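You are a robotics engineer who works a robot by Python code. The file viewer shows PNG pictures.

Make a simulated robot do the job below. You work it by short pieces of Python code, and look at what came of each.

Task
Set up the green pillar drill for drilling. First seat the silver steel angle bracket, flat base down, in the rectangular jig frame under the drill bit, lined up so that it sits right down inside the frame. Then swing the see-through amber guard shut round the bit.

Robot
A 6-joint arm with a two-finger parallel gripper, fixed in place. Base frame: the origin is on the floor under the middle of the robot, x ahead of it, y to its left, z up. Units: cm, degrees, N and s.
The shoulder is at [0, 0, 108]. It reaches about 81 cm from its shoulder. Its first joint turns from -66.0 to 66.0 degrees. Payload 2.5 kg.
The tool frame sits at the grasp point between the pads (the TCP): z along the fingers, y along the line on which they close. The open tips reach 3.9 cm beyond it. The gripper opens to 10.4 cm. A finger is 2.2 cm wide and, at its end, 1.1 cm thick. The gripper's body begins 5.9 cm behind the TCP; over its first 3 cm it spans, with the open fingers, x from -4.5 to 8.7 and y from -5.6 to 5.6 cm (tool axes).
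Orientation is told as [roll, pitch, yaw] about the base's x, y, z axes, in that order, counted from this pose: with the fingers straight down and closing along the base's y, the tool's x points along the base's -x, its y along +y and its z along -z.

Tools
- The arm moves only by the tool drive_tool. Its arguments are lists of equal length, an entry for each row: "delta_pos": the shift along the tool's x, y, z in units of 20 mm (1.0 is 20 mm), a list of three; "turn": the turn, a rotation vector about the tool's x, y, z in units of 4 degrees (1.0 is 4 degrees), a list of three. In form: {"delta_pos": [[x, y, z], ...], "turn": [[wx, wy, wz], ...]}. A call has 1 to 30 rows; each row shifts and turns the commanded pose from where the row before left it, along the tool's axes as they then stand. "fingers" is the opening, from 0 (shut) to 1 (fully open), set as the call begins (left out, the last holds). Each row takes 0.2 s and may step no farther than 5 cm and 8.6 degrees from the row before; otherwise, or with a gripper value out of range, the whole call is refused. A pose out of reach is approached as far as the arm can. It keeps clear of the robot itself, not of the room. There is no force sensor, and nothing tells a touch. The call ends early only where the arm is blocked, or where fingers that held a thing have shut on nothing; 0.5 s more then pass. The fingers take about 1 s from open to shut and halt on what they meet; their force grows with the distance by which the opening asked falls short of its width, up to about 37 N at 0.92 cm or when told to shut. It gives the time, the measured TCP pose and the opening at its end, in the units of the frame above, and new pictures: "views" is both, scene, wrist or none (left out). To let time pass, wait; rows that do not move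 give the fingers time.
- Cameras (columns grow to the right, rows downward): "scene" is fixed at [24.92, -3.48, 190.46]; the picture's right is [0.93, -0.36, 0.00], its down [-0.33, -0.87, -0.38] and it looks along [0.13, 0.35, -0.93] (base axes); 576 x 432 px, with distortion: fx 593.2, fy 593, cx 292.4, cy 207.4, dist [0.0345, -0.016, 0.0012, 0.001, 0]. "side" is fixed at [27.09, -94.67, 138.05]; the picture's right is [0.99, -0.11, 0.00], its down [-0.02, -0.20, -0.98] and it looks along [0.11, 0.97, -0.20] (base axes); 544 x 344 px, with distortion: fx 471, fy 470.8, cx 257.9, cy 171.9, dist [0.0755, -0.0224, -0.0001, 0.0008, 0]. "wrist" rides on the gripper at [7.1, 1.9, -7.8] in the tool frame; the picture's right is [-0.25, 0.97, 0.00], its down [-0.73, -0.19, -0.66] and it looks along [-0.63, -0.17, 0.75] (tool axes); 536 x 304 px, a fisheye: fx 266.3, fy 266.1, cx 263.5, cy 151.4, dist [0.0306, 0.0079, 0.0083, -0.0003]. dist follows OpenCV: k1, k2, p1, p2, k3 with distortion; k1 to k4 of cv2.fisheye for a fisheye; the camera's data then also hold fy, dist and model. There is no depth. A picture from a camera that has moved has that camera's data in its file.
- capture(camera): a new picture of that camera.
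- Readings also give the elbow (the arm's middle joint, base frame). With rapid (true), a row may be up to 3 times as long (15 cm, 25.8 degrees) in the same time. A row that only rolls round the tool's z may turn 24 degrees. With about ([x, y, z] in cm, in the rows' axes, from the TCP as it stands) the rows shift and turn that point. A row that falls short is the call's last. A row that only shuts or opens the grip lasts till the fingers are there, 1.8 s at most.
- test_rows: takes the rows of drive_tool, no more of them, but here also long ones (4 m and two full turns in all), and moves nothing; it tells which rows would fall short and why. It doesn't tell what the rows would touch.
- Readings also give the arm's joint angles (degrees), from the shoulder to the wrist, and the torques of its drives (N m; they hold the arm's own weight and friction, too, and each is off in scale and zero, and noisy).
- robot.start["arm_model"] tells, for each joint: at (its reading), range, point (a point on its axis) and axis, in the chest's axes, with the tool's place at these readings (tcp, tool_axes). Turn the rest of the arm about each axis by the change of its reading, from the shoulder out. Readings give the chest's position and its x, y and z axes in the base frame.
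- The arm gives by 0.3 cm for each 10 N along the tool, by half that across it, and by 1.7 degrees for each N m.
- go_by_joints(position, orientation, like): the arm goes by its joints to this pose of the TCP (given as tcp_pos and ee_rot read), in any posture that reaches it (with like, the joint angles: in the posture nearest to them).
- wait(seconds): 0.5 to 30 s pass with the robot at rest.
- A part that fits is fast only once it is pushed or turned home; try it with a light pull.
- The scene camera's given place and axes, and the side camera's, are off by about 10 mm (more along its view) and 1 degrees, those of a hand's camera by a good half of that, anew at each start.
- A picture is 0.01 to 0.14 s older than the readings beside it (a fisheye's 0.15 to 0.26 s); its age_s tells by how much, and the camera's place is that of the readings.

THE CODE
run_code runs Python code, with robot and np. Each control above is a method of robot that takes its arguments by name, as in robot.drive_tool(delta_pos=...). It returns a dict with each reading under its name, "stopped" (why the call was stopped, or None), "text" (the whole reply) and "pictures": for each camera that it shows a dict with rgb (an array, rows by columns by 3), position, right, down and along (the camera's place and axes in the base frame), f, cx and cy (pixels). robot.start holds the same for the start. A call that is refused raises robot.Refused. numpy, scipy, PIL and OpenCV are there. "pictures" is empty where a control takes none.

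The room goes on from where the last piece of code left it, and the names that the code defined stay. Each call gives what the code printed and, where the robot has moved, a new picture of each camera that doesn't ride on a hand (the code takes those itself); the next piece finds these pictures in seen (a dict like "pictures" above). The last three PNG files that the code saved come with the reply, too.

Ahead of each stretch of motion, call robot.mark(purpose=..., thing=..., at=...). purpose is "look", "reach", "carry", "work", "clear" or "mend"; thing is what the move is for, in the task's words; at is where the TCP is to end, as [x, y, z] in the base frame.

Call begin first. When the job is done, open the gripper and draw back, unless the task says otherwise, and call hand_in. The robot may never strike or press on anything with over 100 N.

Request:
begin()

```text
The code runs in /workdir/runs/start0.
clock: 0.0
tcp_pos: [27.15, 10.56, 130.07]
ee_rot: [0.1, -0.1, -0.1]
width: 10.42
joint angles: [-21.2, 2.0, 0.0, 71.8, -50.1, 134.7, -28.9]
joint torques: [-0.06, -5.51, 0.23, -3.67, 0.02, -0.01, -0.01]
elbow: [3.74, 1.49, 140.89]
chest position: [-0.04, -0.05, 107.96]
chest axes: [[1.0, 0.0, 0.0], [0.0, 1.0, 0.0], [0.0, 0.0, 1.0]]
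at 0 s; pictures: scene, side
```

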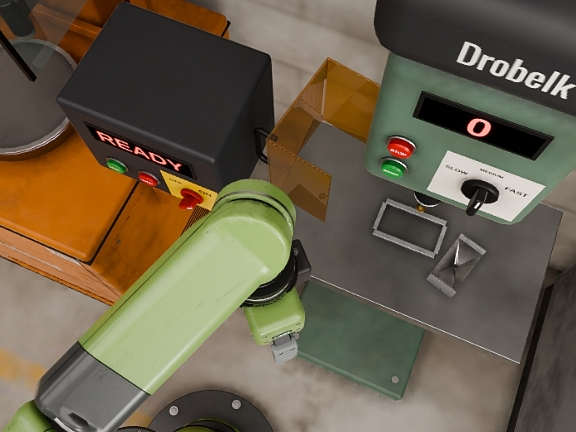

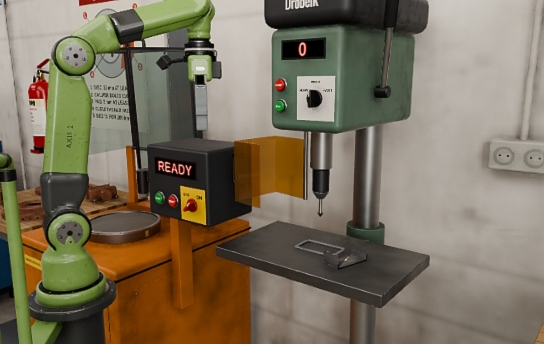

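```python
import cv2, json
from PIL import Image
S=robot.start
print(S.keys())
print(S['text'])
print(S['arm_model'])
for k,v in S['pictures'].items():
    print(k,{a:b for a,b in v.items() if a!='rgb'})
def save(img,name,box=None,s=3):
    if box is not None:
        img=img[box[1]:box[3],box[0]:box[2]]
    im=cv2.resize(img,None,fx=s,fy=s,interpolation=cv2.INTER_CUBIC)
    Image.fromarray(im).save(name)
w=robot.capture(camera='wrist')
print({a:b for a,b in w['pictures']['wrist'].items() if a!='rgb'})
save(w['pictures']['wrist']['rgb'],'w.png',s=2)
save(S['pictures']['scene']['rgb'],'a.png',(340,170,520,310),6)
save(S['pictures']['side']['rgb'],'b.png',(210,110,440,310),5)
```

```text
dict_keys(['stopped', 'text', 'clock', 'tcp_pos', 'ee_rot', 'width', 'joint angles', 'joint torques', 'elbow', 'chest position', 'chest axes', 'pictures', 'arm_model'])
clock: 0.0
tcp_pos: [27.15, 10.56, 130.07]
ee_rot: [0.1, -0.1, -0.1]
width: 10.42
joint angles: [-21.2, 2.0, 0.0, 71.8, -50.1, 134.7, -28.9]
joint torques: [-0.06, -5.51, 0.23, -3.67, 0.02, -0.01, -0.01]
elbow: [3.74, 1.49, 140.89]
chest position: [-0.04, -0.05, 107.96]
chest axes: [[1.0, 0.0, 0.0], [0.0, 1.0, 0.0], [0.0, 0.0, 1.0]]
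{'at': [-21.23, 2.04, 0.0, 71.79, -50.1, 134.67, -28.88], 'range': [[-64.0, 64.0], [-84.0, 118.0], [0.0, 0.0], [2.0, 147.0], [-164.0, 164.0], [-164.0, 164.0], [-172.0, 172.0]], 'point': [[0.0, 0.0, -11.5], [0.0, 0.0, 0.0], [0.33, 0.13, 9.89], [3.65, 1.42, 32.88], [10.67, 4.15, 37.91], [27.11, 10.53, 43.03], [27.12, 10.54, 36.63]], 'axis': [[0.0, 0.0, -1.0], [-0.3622, 0.9321, 0.0], [0.0, 0.0, 0.0], [-0.3622, 0.9321, 0.0], [0.8953, 0.3478, 0.2784], [0.419, 0.7587, -0.4988], [0.0011, 0.0011, -1.0]], 'slides': [False, False, False, False, False, False, False], 'tcp': [27.13, 10.56, 22.18], 'tool_axes': [[-1.0, 0.0004, -0.0011], [0.0004, 1.0, 0.0011], [0.0011, 0.0011, -1.0]]}
scene {'position': array([ 24.92,  -3.48, 190.46]), 'right': array([ 0.9345, -0.3561,  0.    ]), 'down': array([-0.3298, -0.8654, -0.3773]), 'along': array([ 0.1343,  0.3526, -0.9261]), 'f': 593.2, 'cx': 292.4, 'cy': 207.4, 'fy': 593.0, 'dist': array([ 0.0345, -0.016 ,  0.0012,  0.001 ,  0.    ]), 'model': 'radial', 'age_s': 0.093}
wrist {'position': array([ 19.98,  12.58, 137.97]), 'right': array([0.2525, 0.9676, 0.0017]), 'down': array([ 0.7288, -0.1913,  0.6574]), 'along': array([ 0.6364, -0.1647, -0.7535]), 'f': 266.3, 'cx': 263.5, 'cy': 151.4, 'fy': 266.1, 'dist': array([ 0.0306,  0.0079,  0.0083, -0.0003]), 'model': 'fisheye', 'age_s': 0.169}
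side {'position': array([ 27.09, -94.67, 138.05]), 'right': array([ 0.9937, -0.112 ,  0.    ]), 'down': array([-0.0225, -0.1997, -0.9796]), 'along': array([ 0.1098,  0.9734, -0.201 ]), 'f': 471.0, 'cx': 257.9, 'cy': 171.9, 'fy': 470.8, 'dist': array([ 0.0755, -0.0224, -0.0001,  0.0008,  0.    ]), 'model': 'radial', 'age_s': 0.098}
{'position': array([ 19.98,  12.58, 137.97]), 'right': array([0.2525, 0.9676, 0.0017]), 'down': array([ 0.7288, -0.1913,  0.6574]), 'along': array([ 0.6364, -0.1647, -0.7535]), 'f': 266.3, 'cx': 263.5, 'cy': 151.4, 'fy': 266.1, 'dist': array([ 0.0306,  0.0079,  0.0083, -0.0003]), 'model': 'fisheye', 'age_s': 0.169}
at 0 s; pictures: w.png, a.png, b.png
```

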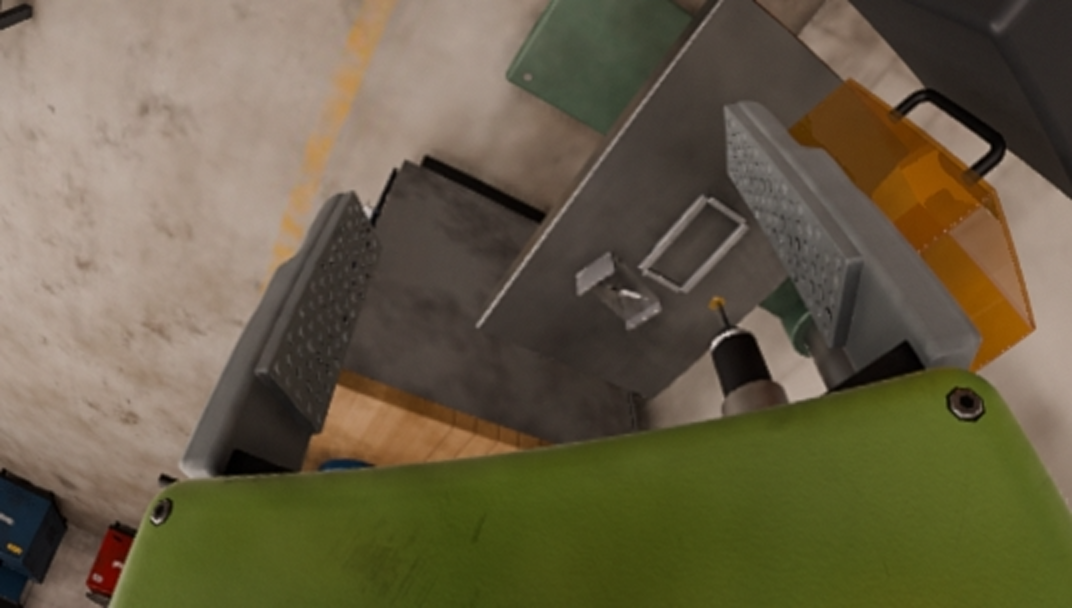

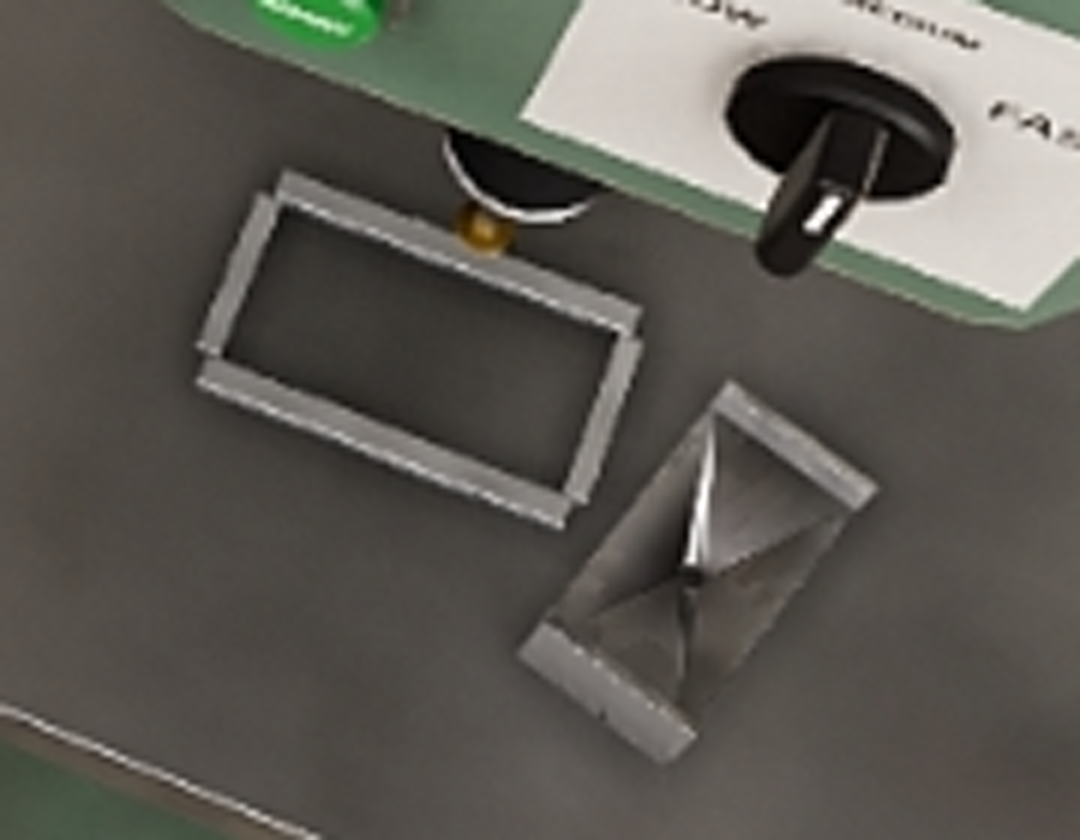

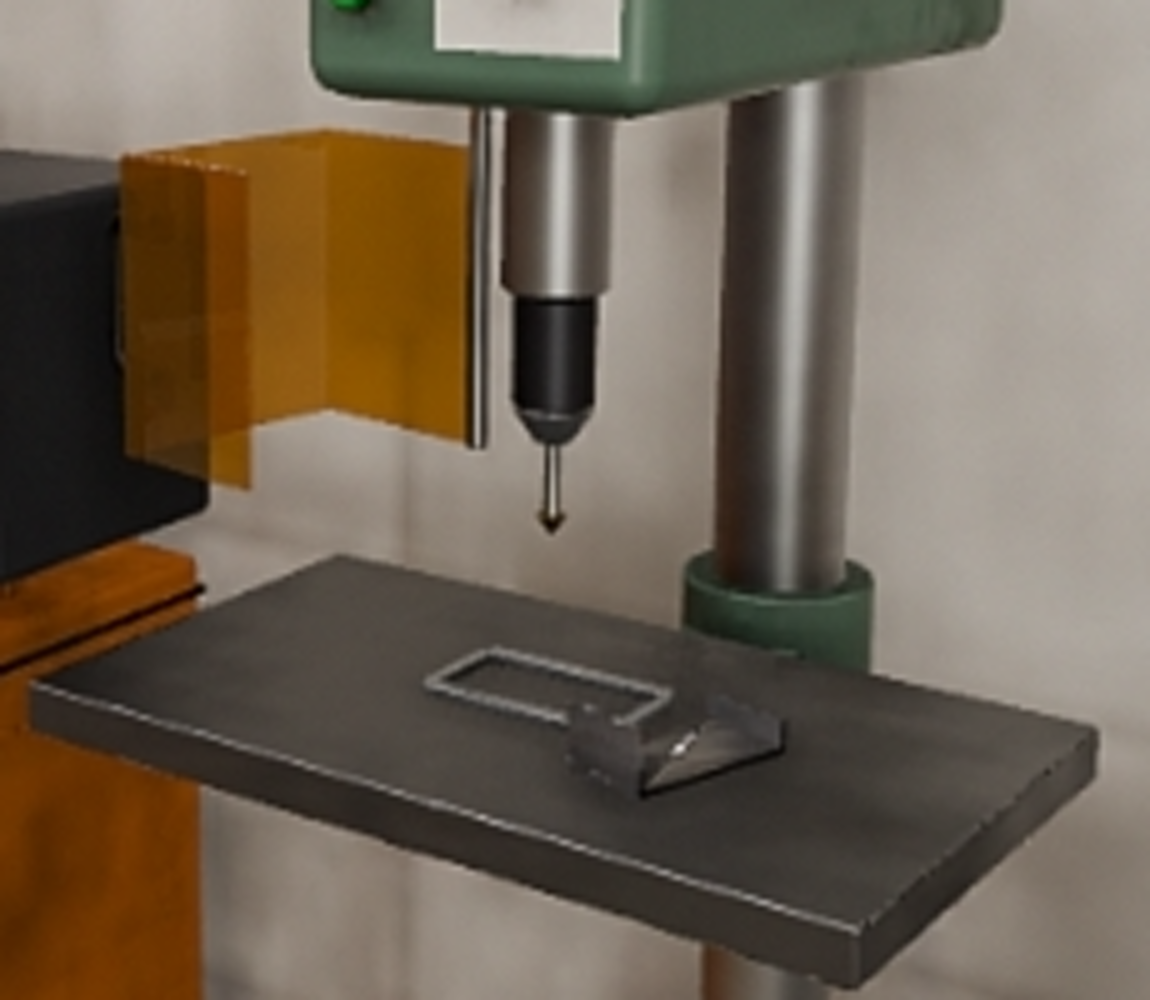

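```python
def avg(cam,n=6):
    ps=[robot.capture(camera=cam)['pictures'][cam] for _ in range(n)]
    p=dict(ps[-1]); p['rgb']=np.mean([q['rgb'].astype(float) for q in ps],0).round().astype(np.uint8); return p
P0={c:avg(c) for c in ['scene','side','wrist']}
def zoom(p,name,box,s=8,gam=0.8,pts=None,step=10,lines=None):
    img=p['rgb'][box[1]:box[3],box[0]:box[2]]
    im=cv2.resize(img,None,fx=s,fy=s,interpolation=cv2.INTER_CUBIC)
    im=(255*(im/255.)**gam).astype(np.uint8).copy()
    T=lambda u,v:(int(round((u-box[0]+.5)*s-.5)),int(round((v-box[1]+.5)*s-.5)))
    for u in range((box[0]//step+1)*step,box[2],step):
        x=T(u,0)[0]; cv2.line(im,(x,0),(x,8),(0,255,255),1); cv2.putText(im,str(u),(x-12,20),0,0.4,(0,255,255),1)
    for v in range((box[1]//step+1)*step,box[3],step):
        y=T(0,v)[1]; cv2.line(im,(0,y),(8,y),(0,255,255),1); cv2.putText(im,str(v),(10,y+4),0,0.4,(0,255,255),1)
    if pts is not None:
        for u,v in pts: cv2.circle(im,T(u,v),3,(255,0,0),1)
    if lines is not None:
        for L in lines:
            for a,b in zip(L[:-1],L[1:]): cv2.line(im,T(*a),T(*b),(255,0,0),1,cv2.LINE_AA)
    Image.fromarray(im).save(name)
zoom(P0['side'],'a.png',(285,225,380,280),12,0.65)
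zoom(P0['wrist'],'b.png',(275,85,385,175),10,0.7)
zoom(P0['scene'],'c.png',(365,190,495,305),8,0.8)
```

```text
at 0 s; pictures: a.png, b.png, c.png
```

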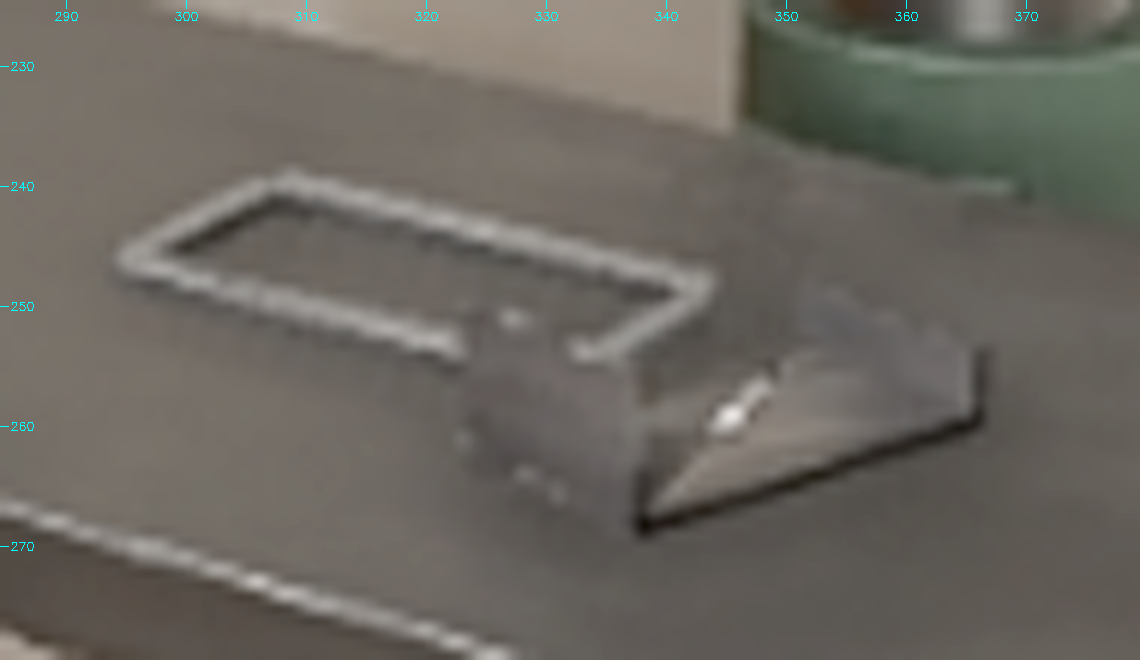

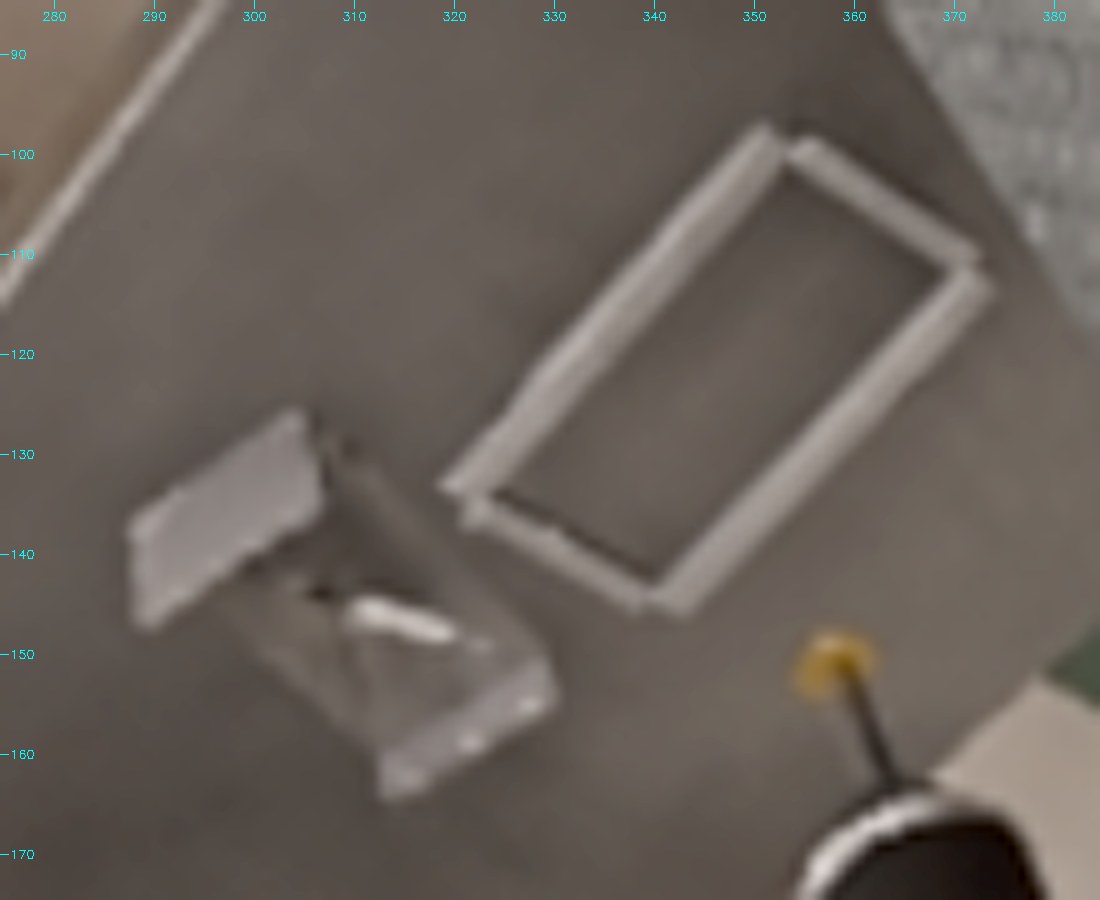

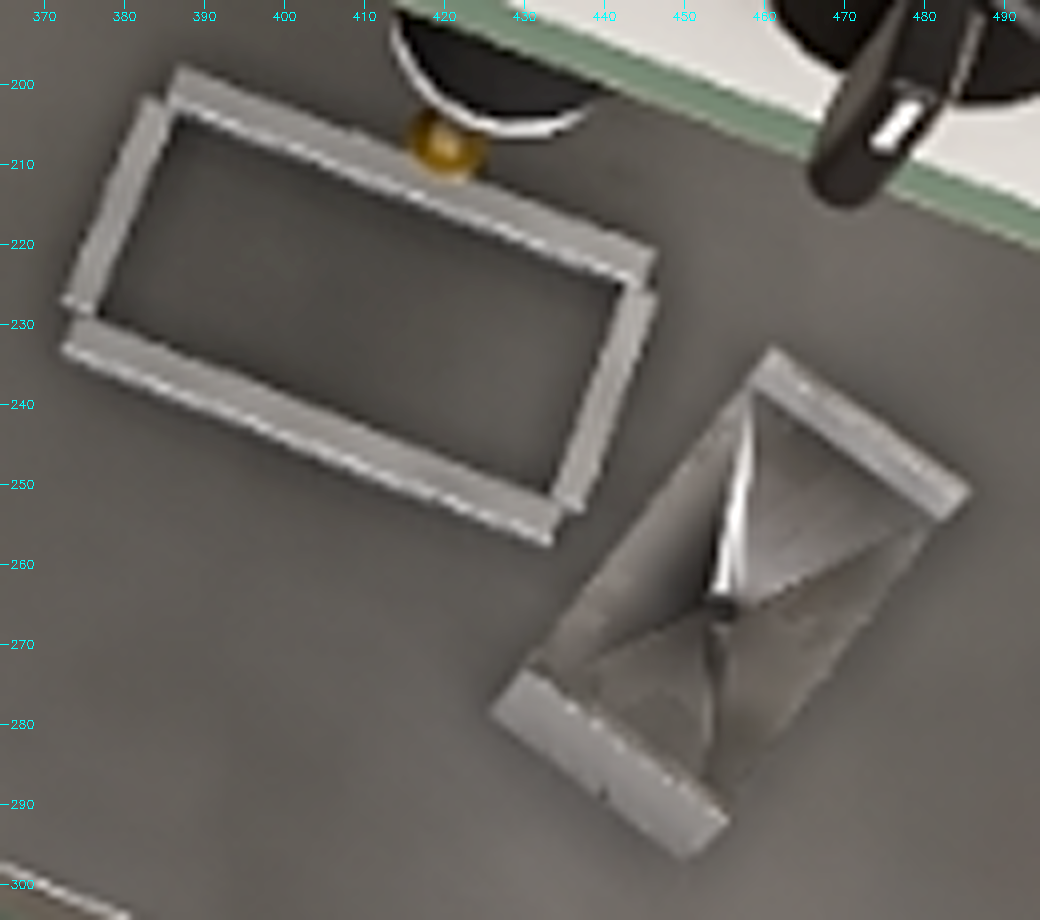

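```python
zoom(P0['side'],'a.png',(215,115,345,225),9,0.6)
zoom(P0['wrist'],'b.png',(385,20,536,195),6,0.6)
zoom(P0['scene'],'c.png',(235,45,400,230),6,0.6)
```

```text
at 0 s; pictures: a.png, b.png, c.png
```

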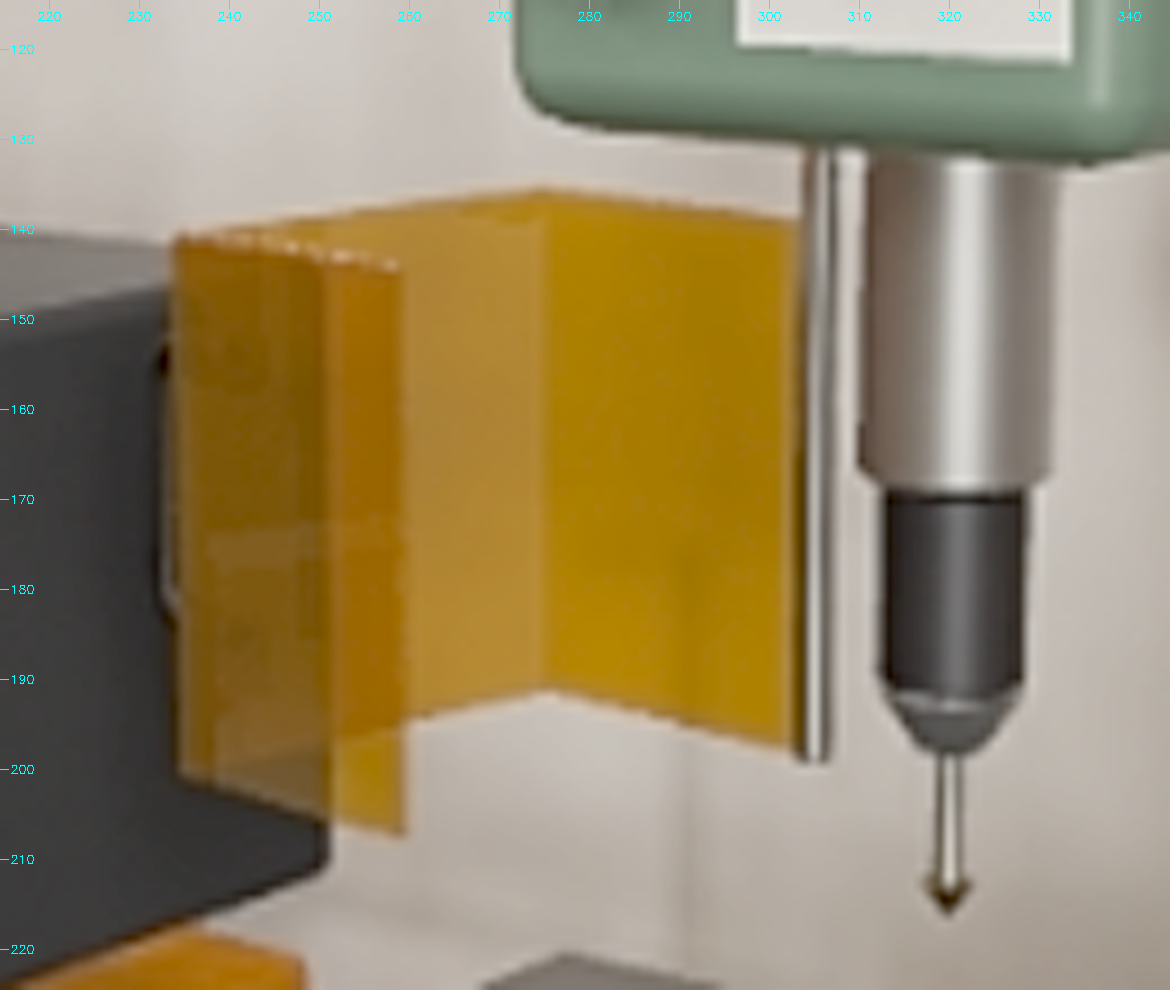

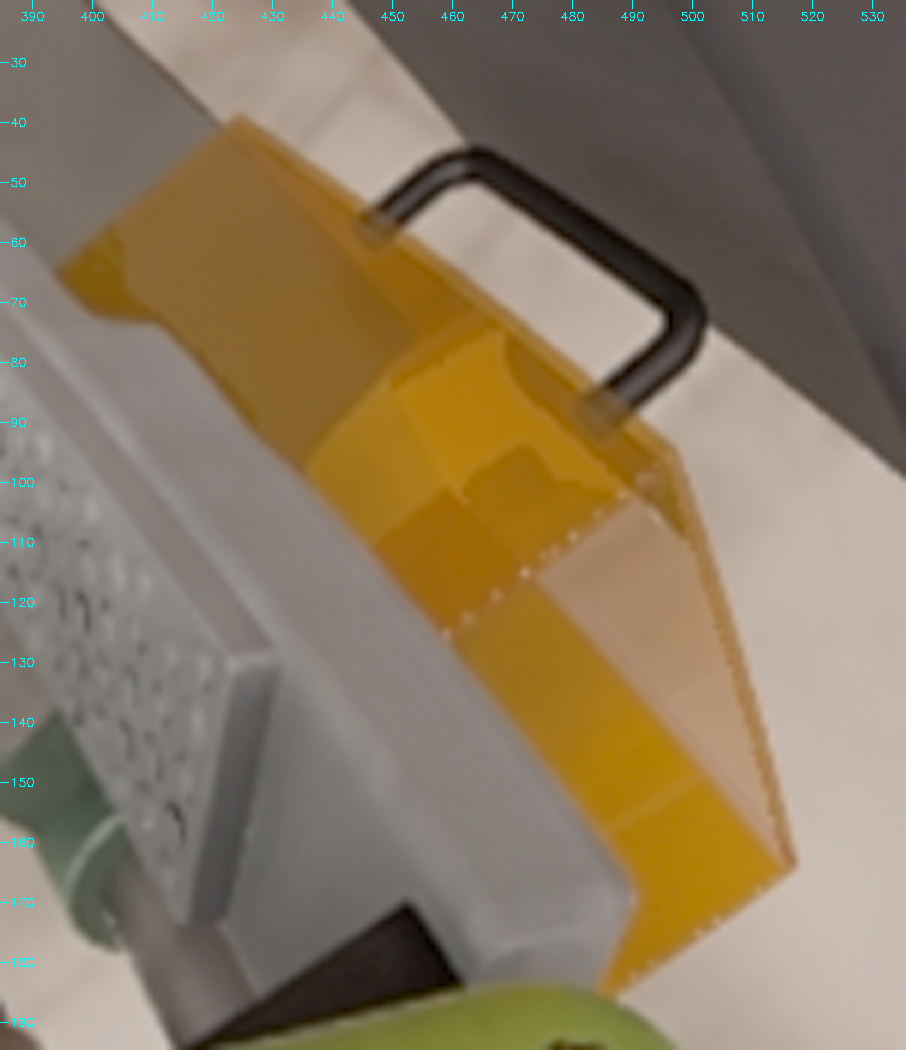

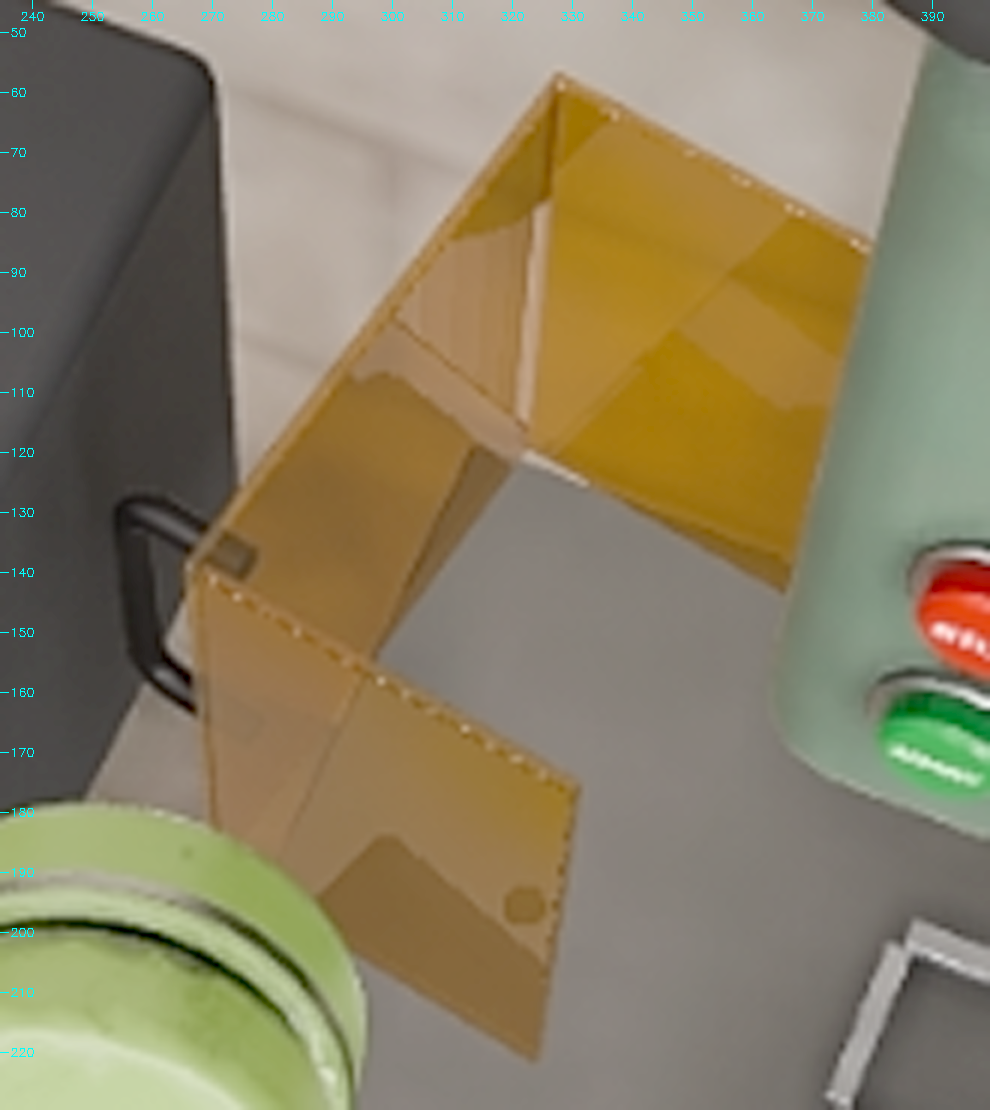

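```python
zoom(P0['side'],'a.png',(130,0,450,320),4,0.7,step=20)
zoom(P0['wrist'],'b.png',(220,0,536,230),4,0.7,step=20)
zoom(P0['scene'],'c.png',(270,0,576,410),3,0.7,step=20)
```

```text
at 0 s; pictures: a.png, b.png, c.png
```

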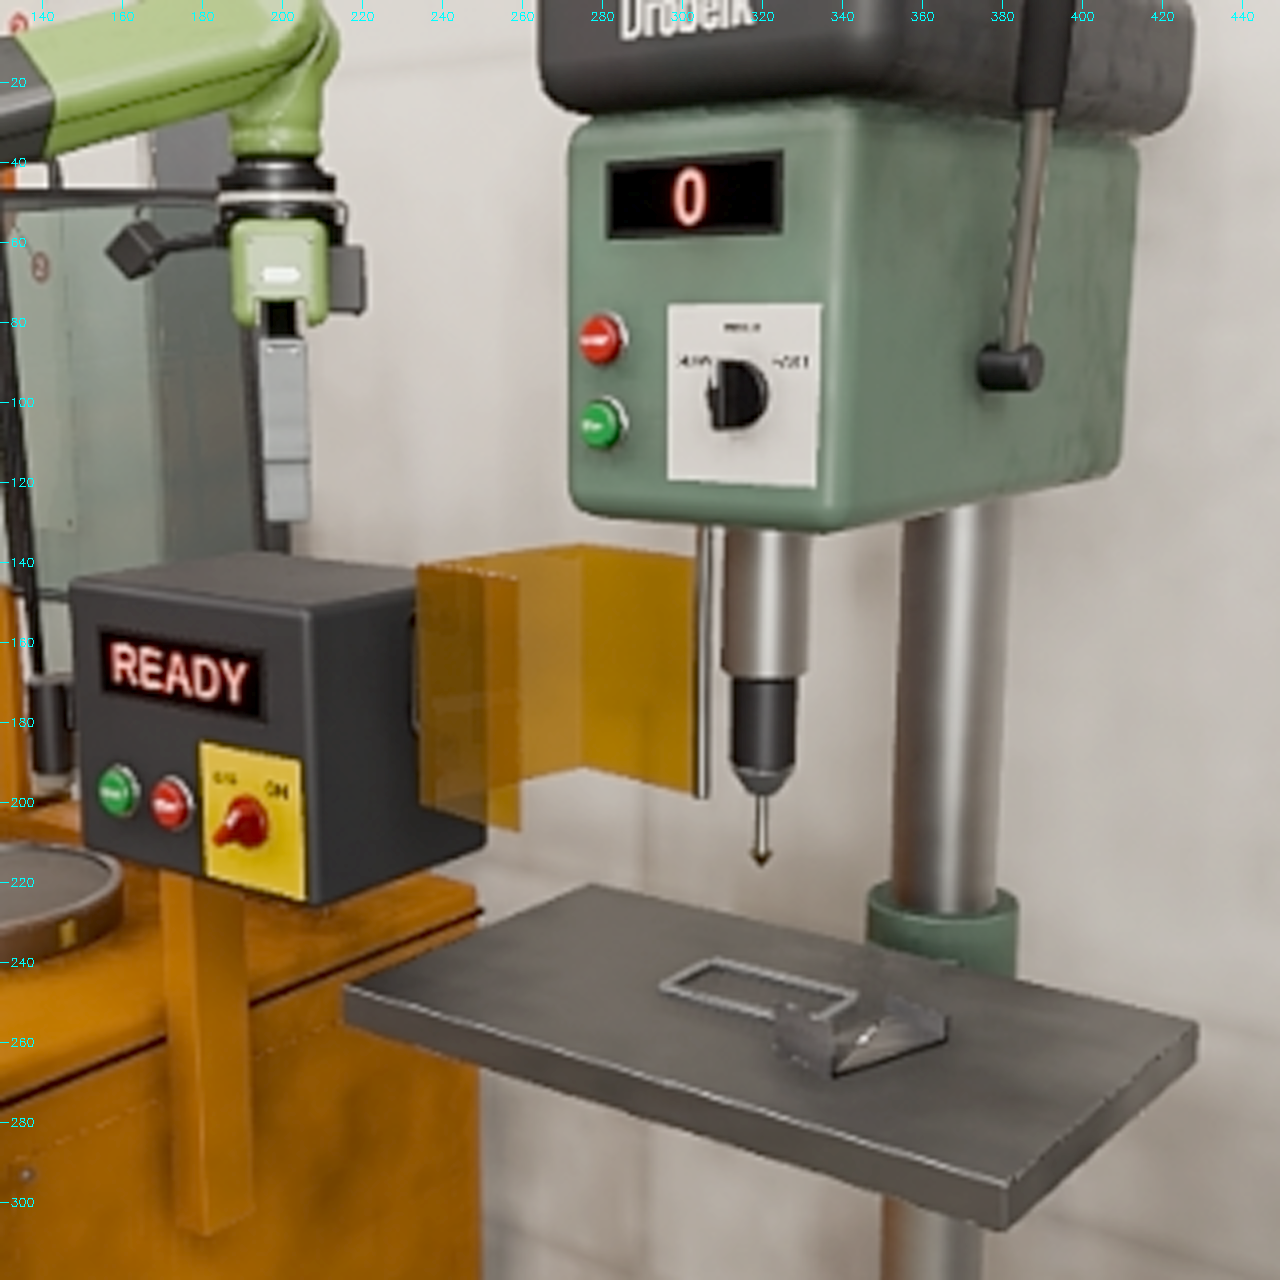

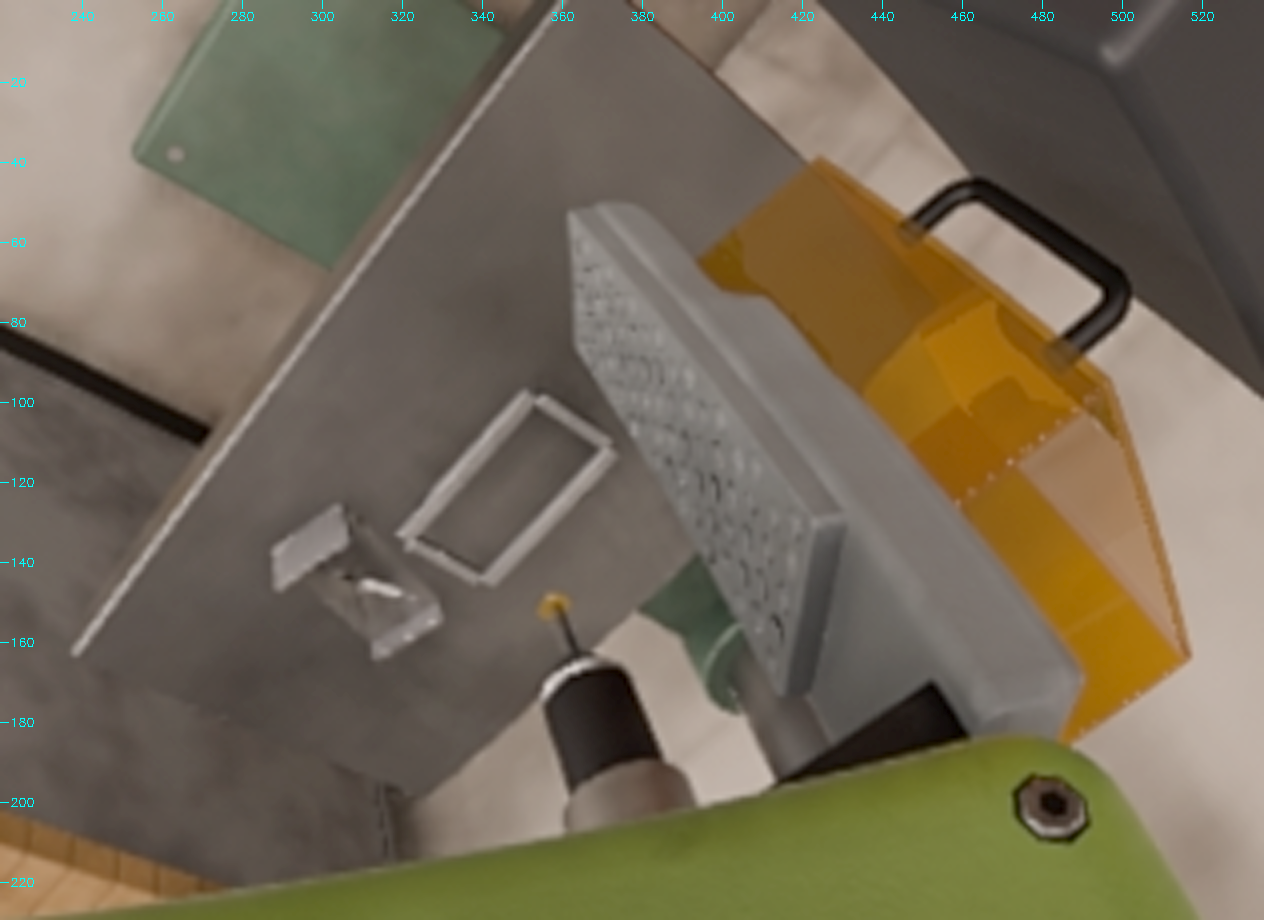

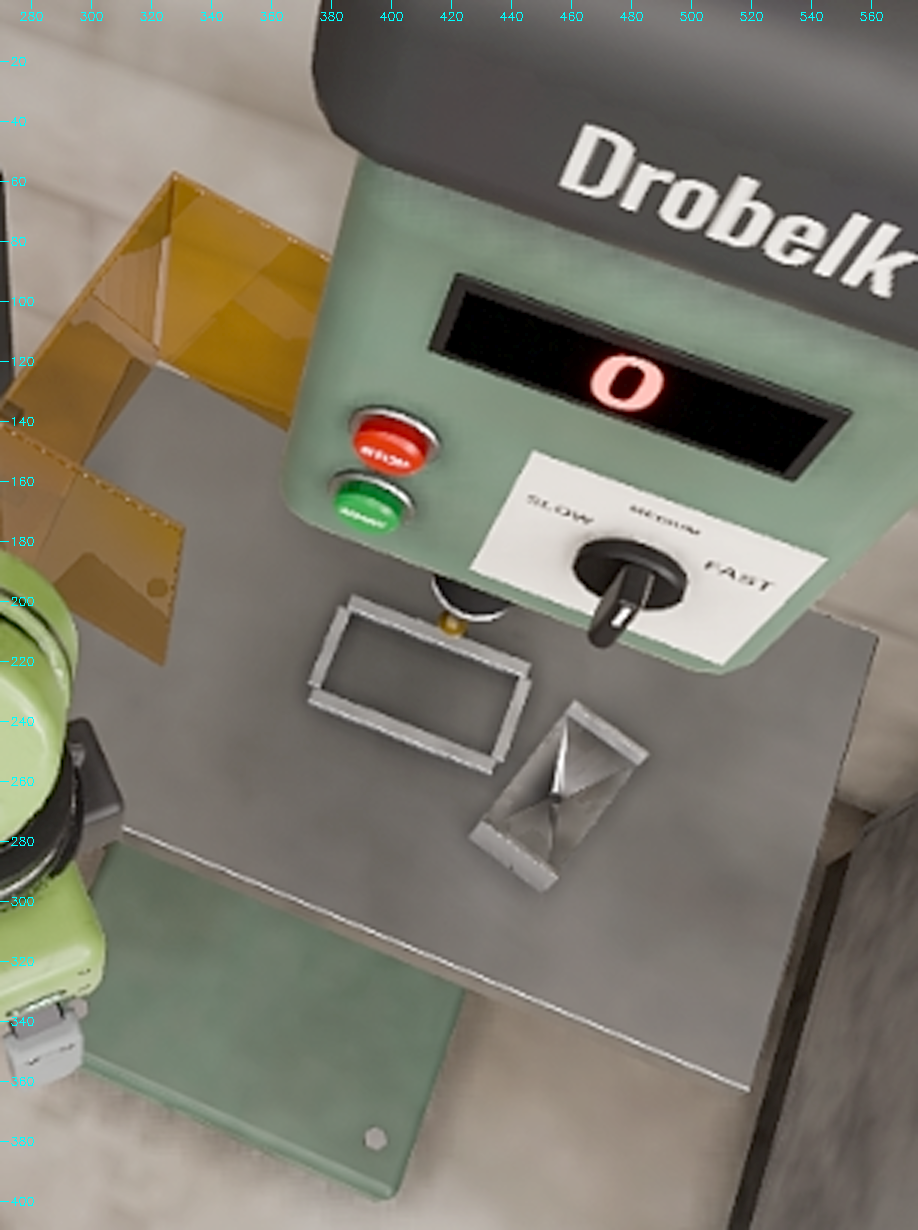

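```python
from scipy.spatial.transform import Rotation as Rot, Slerp
from scipy.optimize import least_squares
np.set_printoptions(precision=2,suppress=True,linewidth=150)
def camR(p):
    R=np.array([p['right'],p['down'],p['along']]).T
    U,_,V=np.linalg.svd(R); return U@V
def pose(p,c):
    R=camR(p); return R@Rot.from_rotvec(np.radians(c[3:6])).as_matrix(), np.array(p['position'])+R@c[:3]
def proj(p,X,c=np.zeros(6)):
    R,t=pose(p,c); Y=(np.atleast_2d(X)-t)@R; d=p['dist']
    if p['model']=='fisheye':
        r=np.hypot(Y[:,0],Y[:,1])+1e-12; th=np.arctan2(r,Y[:,2]); td=th*(1+d[0]*th**2+d[1]*th**4+d[2]*th**6+d[3]*th**8)
        x=Y[:,0]/r*td; y=Y[:,1]/r*td
    else:
        a=Y[:,0]/Y[:,2]; b=Y[:,1]/Y[:,2]; r2=a*a+b*b; k=1+d[0]*r2+d[1]*r2*r2+d[4]*r2**3
        x=a*k+2*d[2]*a*b+d[3]*(r2+2*a*a); y=b*k+d[2]*(r2+2*b*b)+2*d[3]*a*b
    return np.c_[p['f']*x+p['cx'],p['fy']*y+p['cy']]
def ray(p,uv,c=np.zeros(6)):
    R,t=pose(p,c); K=np.array([[p['f'],0,p['cx']],[0,p['fy'],p['cy']],[0,0,1.]]); u=np.array(uv,float).reshape(1,1,2)
    n=(cv2.fisheye.undistortPoints(u,K,np.array(p['dist'])) if p['model']=='fisheye' else cv2.undistortPoints(u,K,np.array(p['dist']))).ravel()
    d=R@np.r_[n,1]; return t,d/np.linalg.norm(d)
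def onz(p,uv,z,c=np.zeros(6)):
    t,d=ray(p,uv,c); return t+d*(z-t[2])/d[2]
V={'sc':(P0['scene'],'scene'),'si':(P0['side'],'side'),'w0':(P0['wrist'],'wrist')}
C={k:np.zeros(6) for k in ['scene','side','wrist']}
def tri(o):
    A=np.zeros((3,3));b=np.zeros(3)
    for k,uv in o.items():
        t,d=ray(V[k][0],uv,C[V[k][1]]); M=np.eye(3)-np.outer(d,d); A+=M; b+=M@t
    return np.linalg.solve(A,b)
obs={
'tFR':dict(sc=(519.3,362.3),si=(380.8,295),w0=(238,163.2)),
'tBR':dict(sc=(562,211),si=(428.5,255)),
'G1t':dict(sc=(327.7,57),si=(275,135.3),w0=(517,164)),
'G2t':dict(sc=(266,139.3),si=(233.7,140.7),w0=(497,94.5)),
'G3t':dict(sc=(331.2,175.7),si=(259,143.8)),
'G3b':dict(sc=(324.3,221.5),si=(259.5,207.5),w0=(394,65)),
'G2b':dict(si=(234.5,200.7),w0=(424.5,38.7)),
'bit':dict(sc=(420.3,207.5),si=(319.8,212.7),w0=(358,151)),
'jBL':dict(sc=(386,202.5),si=(308,240.5),w0=(370.5,111.5)),
'jBR':dict(sc=(443.5,224.5),si=(341,248.5),w0=(339.5,144.5)),
'jFR':dict(sc=(434,252),w0=(322.5,134.3)),
'jFL':dict(sc=(376,228.5),si=(297,245.5),w0=(353,100)),
'lTL':dict(sc=(447,149.5),si=(296.3,75.3)),
'lTR':dict(sc=(545,185.5),si=(334.8,75.2)),
'lBR':dict(sc=(510.5,221),si=(333.5,121.5)),
'lBL':dict(sc=(426,188.5),si=(296.3,119.5)),
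'bFRb':dict(sc=(450.5,297),si=(337.7,269),w0=(287.5,137)),
'bFRt':dict(sc=(455.6,292),si=(337.7,254.5),w0=(288.7,148)),
'bFLb':dict(sc=(425.7,278.3),si=(323,262.5),w0=(304.5,125.3)),
'bFLt':dict(sc=(430,272.7),w0=(307,135.7)),
'bBRt':dict(sc=(485.7,250.7),si=(366,253),w0=(313,165)),
'bBLt':dict(sc=(461,232.7),w0=(330.5,154.5)),
'hT':dict(sc=(256,130),w0=(499.5,71.5)),
'hB':dict(sc=(259,155.5),w0=(463,46)),
}
fixed={}
def BA(verbose=True):
    names=list(obs); cams=['scene','side','wrist']
    x0=np.r_[np.concatenate([C[k] for k in cams]),np.concatenate([tri(obs[n]) for n in names])]
    def f(x):
        c={k:x[6*i:6*i+6] for i,k in enumerate(cams)}; X=x[18:].reshape(-1,3); r=[]
        for k in cams:
            s=np.array([.7,.7,1.2,.7,.7,.7])*(0.55 if k=='wrist' else 1); r.append(c[k]/s)
        for n,Xi in zip(names,X):
            for k,uv in obs[n].items(): r.append((proj(V[k][0],Xi,c[V[k][1]])[0]-uv)/0.6)
        for n,(Xi,o,s) in fixed.items():
            for k,uv in o.items(): r.append((proj(V[k][0],Xi,c[V[k][1]])[0]-uv)/s)
        return np.concatenate(r)
    s=least_squares(f,x0,loss='soft_l1',f_scale=2)
    for i,k in enumerate(cams): C[k]=s.x[6*i:6*i+6]
    X=dict(zip(names,s.x[18:].reshape(-1,3)))
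    if verbose:
        print(C)
        for n in names: print(n,X[n],{k:round(float(np.linalg.norm(proj(V[k][0],X[n],C[V[k][1]])[0]-uv)),1) for k,uv in obs[n].items()})
        for n,(Xi,o,s) in fixed.items(): print(n,{k:proj(V[k][0],Xi,C[V[k][1]])[0]-uv for k,uv in o.items()})
    return X
X=BA()
R0=np.diag([-1.,1,-1])
def eR(e): return Rot.from_euler('xyz',e,degrees=True).as_matrix()@R0
def Re(R): return Rot.from_matrix(R@R0.T).as_euler('xyz',degrees=True)
tips=np.array([[sx*1.1,sy*y,3.9] for sx in(-1,1) for sy in(-1,1) for y in (5.2,6.3)])
W=np.array(S['tcp_pos'])+tips@eR(S['ee_rot']).T
zoom(P0['side'],'a.png',(150,30,230,140),8,0.7,pts=proj(P0['side'],W,C['side']))
zoom(P0['wrist'],'b.png',(80,30,500,260),3,0.7,pts=proj(P0['wrist'],W,C['wrist']),step=20)
zoom(P0['scene'],'c.png',(235,280,335,380),8,0.7,pts=proj(P0['scene'],W,C['scene']))
```

```text
{'scene': array([-0.6 , -0.37,  0.47, -0.53,  0.32,  0.87]), 'side': array([-0.22,  0.7 , -0.02, -0.62,  0.3 ,  0.62]), 'wrist': array([-0.09,  0.3 , -0.01, -0.11,  0.53, -0.33])}
tFR [63.6  -4.87 89.89] {'sc': 0.3, 'si': 0.2, 'w0': 0.5}
tBR [84.26 15.57 89.62] {'sc': 0.1, 'si': 0.1}
G1t [ 48.51  43.54 118.33] {'sc': 0.1, 'si': 0.4, 'w0': 0.2}
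G2t [ 35.46  34.35 118.24] {'sc': 0.1, 'si': 0.1, 'w0': 0.1}
G3t [ 41.51  25.9  118.54] {'sc': 0.1, 'si': 0.1}
G3b [ 41.3   26.52 100.8 ] {'sc': 3.5, 'si': 1.3, 'w0': 19.8}
G2b [ 35.41  34.38 101.09] {'si': 0.3, 'w0': 0.2}
bit [ 57.14  22.68 100.05] {'sc': 0.1, 'si': 0.2, 'w0': 0.1}
jBL [55.39 28.59 90.19] {'sc': 0.3, 'si': 0.2, 'w0': 0.3}
jBR [62.86 20.8  90.61] {'sc': 0.5, 'si': 1.0, 'w0': 0.8}
jFR [59.08 16.94 90.44] {'sc': 0.1, 'w0': 0.1}
jFL [51.49 24.62 90.4 ] {'sc': 0.4, 'si': 0.1, 'w0': 0.6}
lTL [ 49.48  17.24 135.97] {'sc': 0.1, 'si': 0.2}
lTR [ 56.65  10.09 135.92] {'sc': 0.1, 'si': 0.3}
lBR [ 56.74  10.1  125.65] {'sc': 0.1, 'si': 0.1}
lBL [ 49.61  17.4  125.54] {'sc': 0.1, 'si': 0.1}
bFRb [58.19  8.84 90.1 ] {'sc': 0.2, 'si': 0.2, 'w0': 0.2}
bFRt [58.12  8.83 93.88] {'sc': 0.4, 'si': 0.2, 'w0': 0.5}
bFLb [55.76 13.27 90.09] {'sc': 0.3, 'si': 0.2, 'w0': 0.4}
bFLt [55.52 13.25 94.27] {'sc': 0.1, 'w0': 0.1}
bBRt [66.91 13.58 91.87] {'sc': 0.2, 'si': 0.2, 'w0': 0.3}
bBLt [64.6  18.12 91.75] {'sc': 0.1, 'w0': 0.1}
hT [ 35.37  38.56 113.84] {'sc': 0.4, 'w0': 0.3}
hB [ 35.34  38.58 105.58] {'sc': 0.1, 'w0': 0.1}
at 0 s; pictures: a.png, b.png, c.png
```

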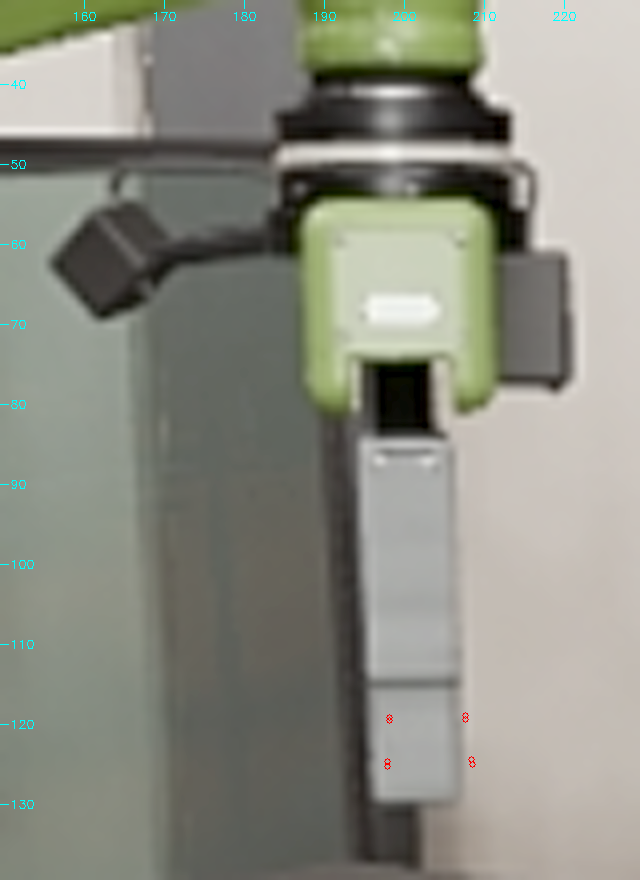

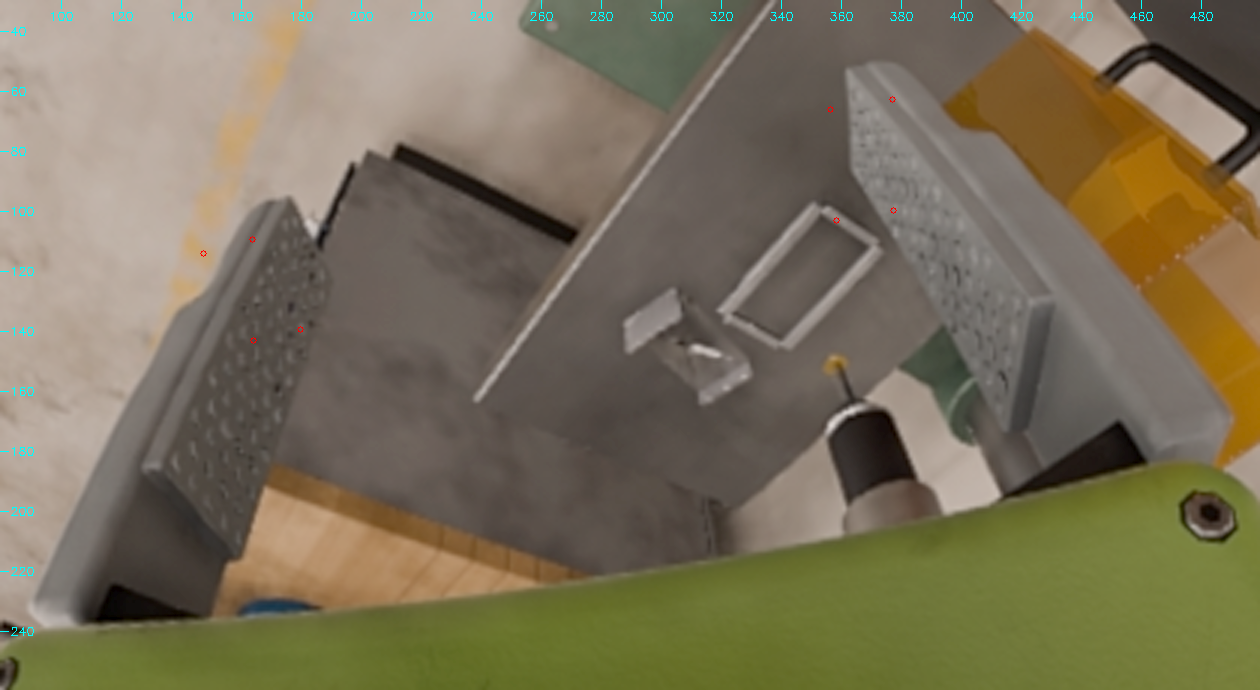

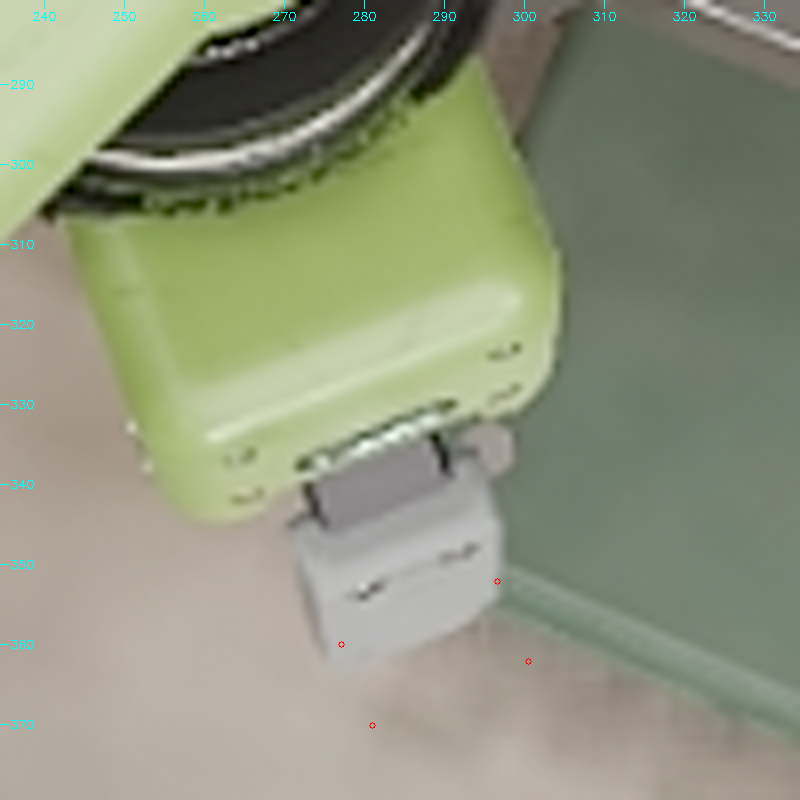

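```python
del obs['G3b']['w0']
zoom(P0['wrist'],'a.png',(110,85,210,230),7,0.6)
zoom(P0['wrist'],'b.png',(345,40,445,185),7,0.8)
zoom(P0['scene'],'c.png',(40,0,330,300),4,0.6,step=20)
```

```text
at 0 s; pictures: a.png, b.png, c.png
```

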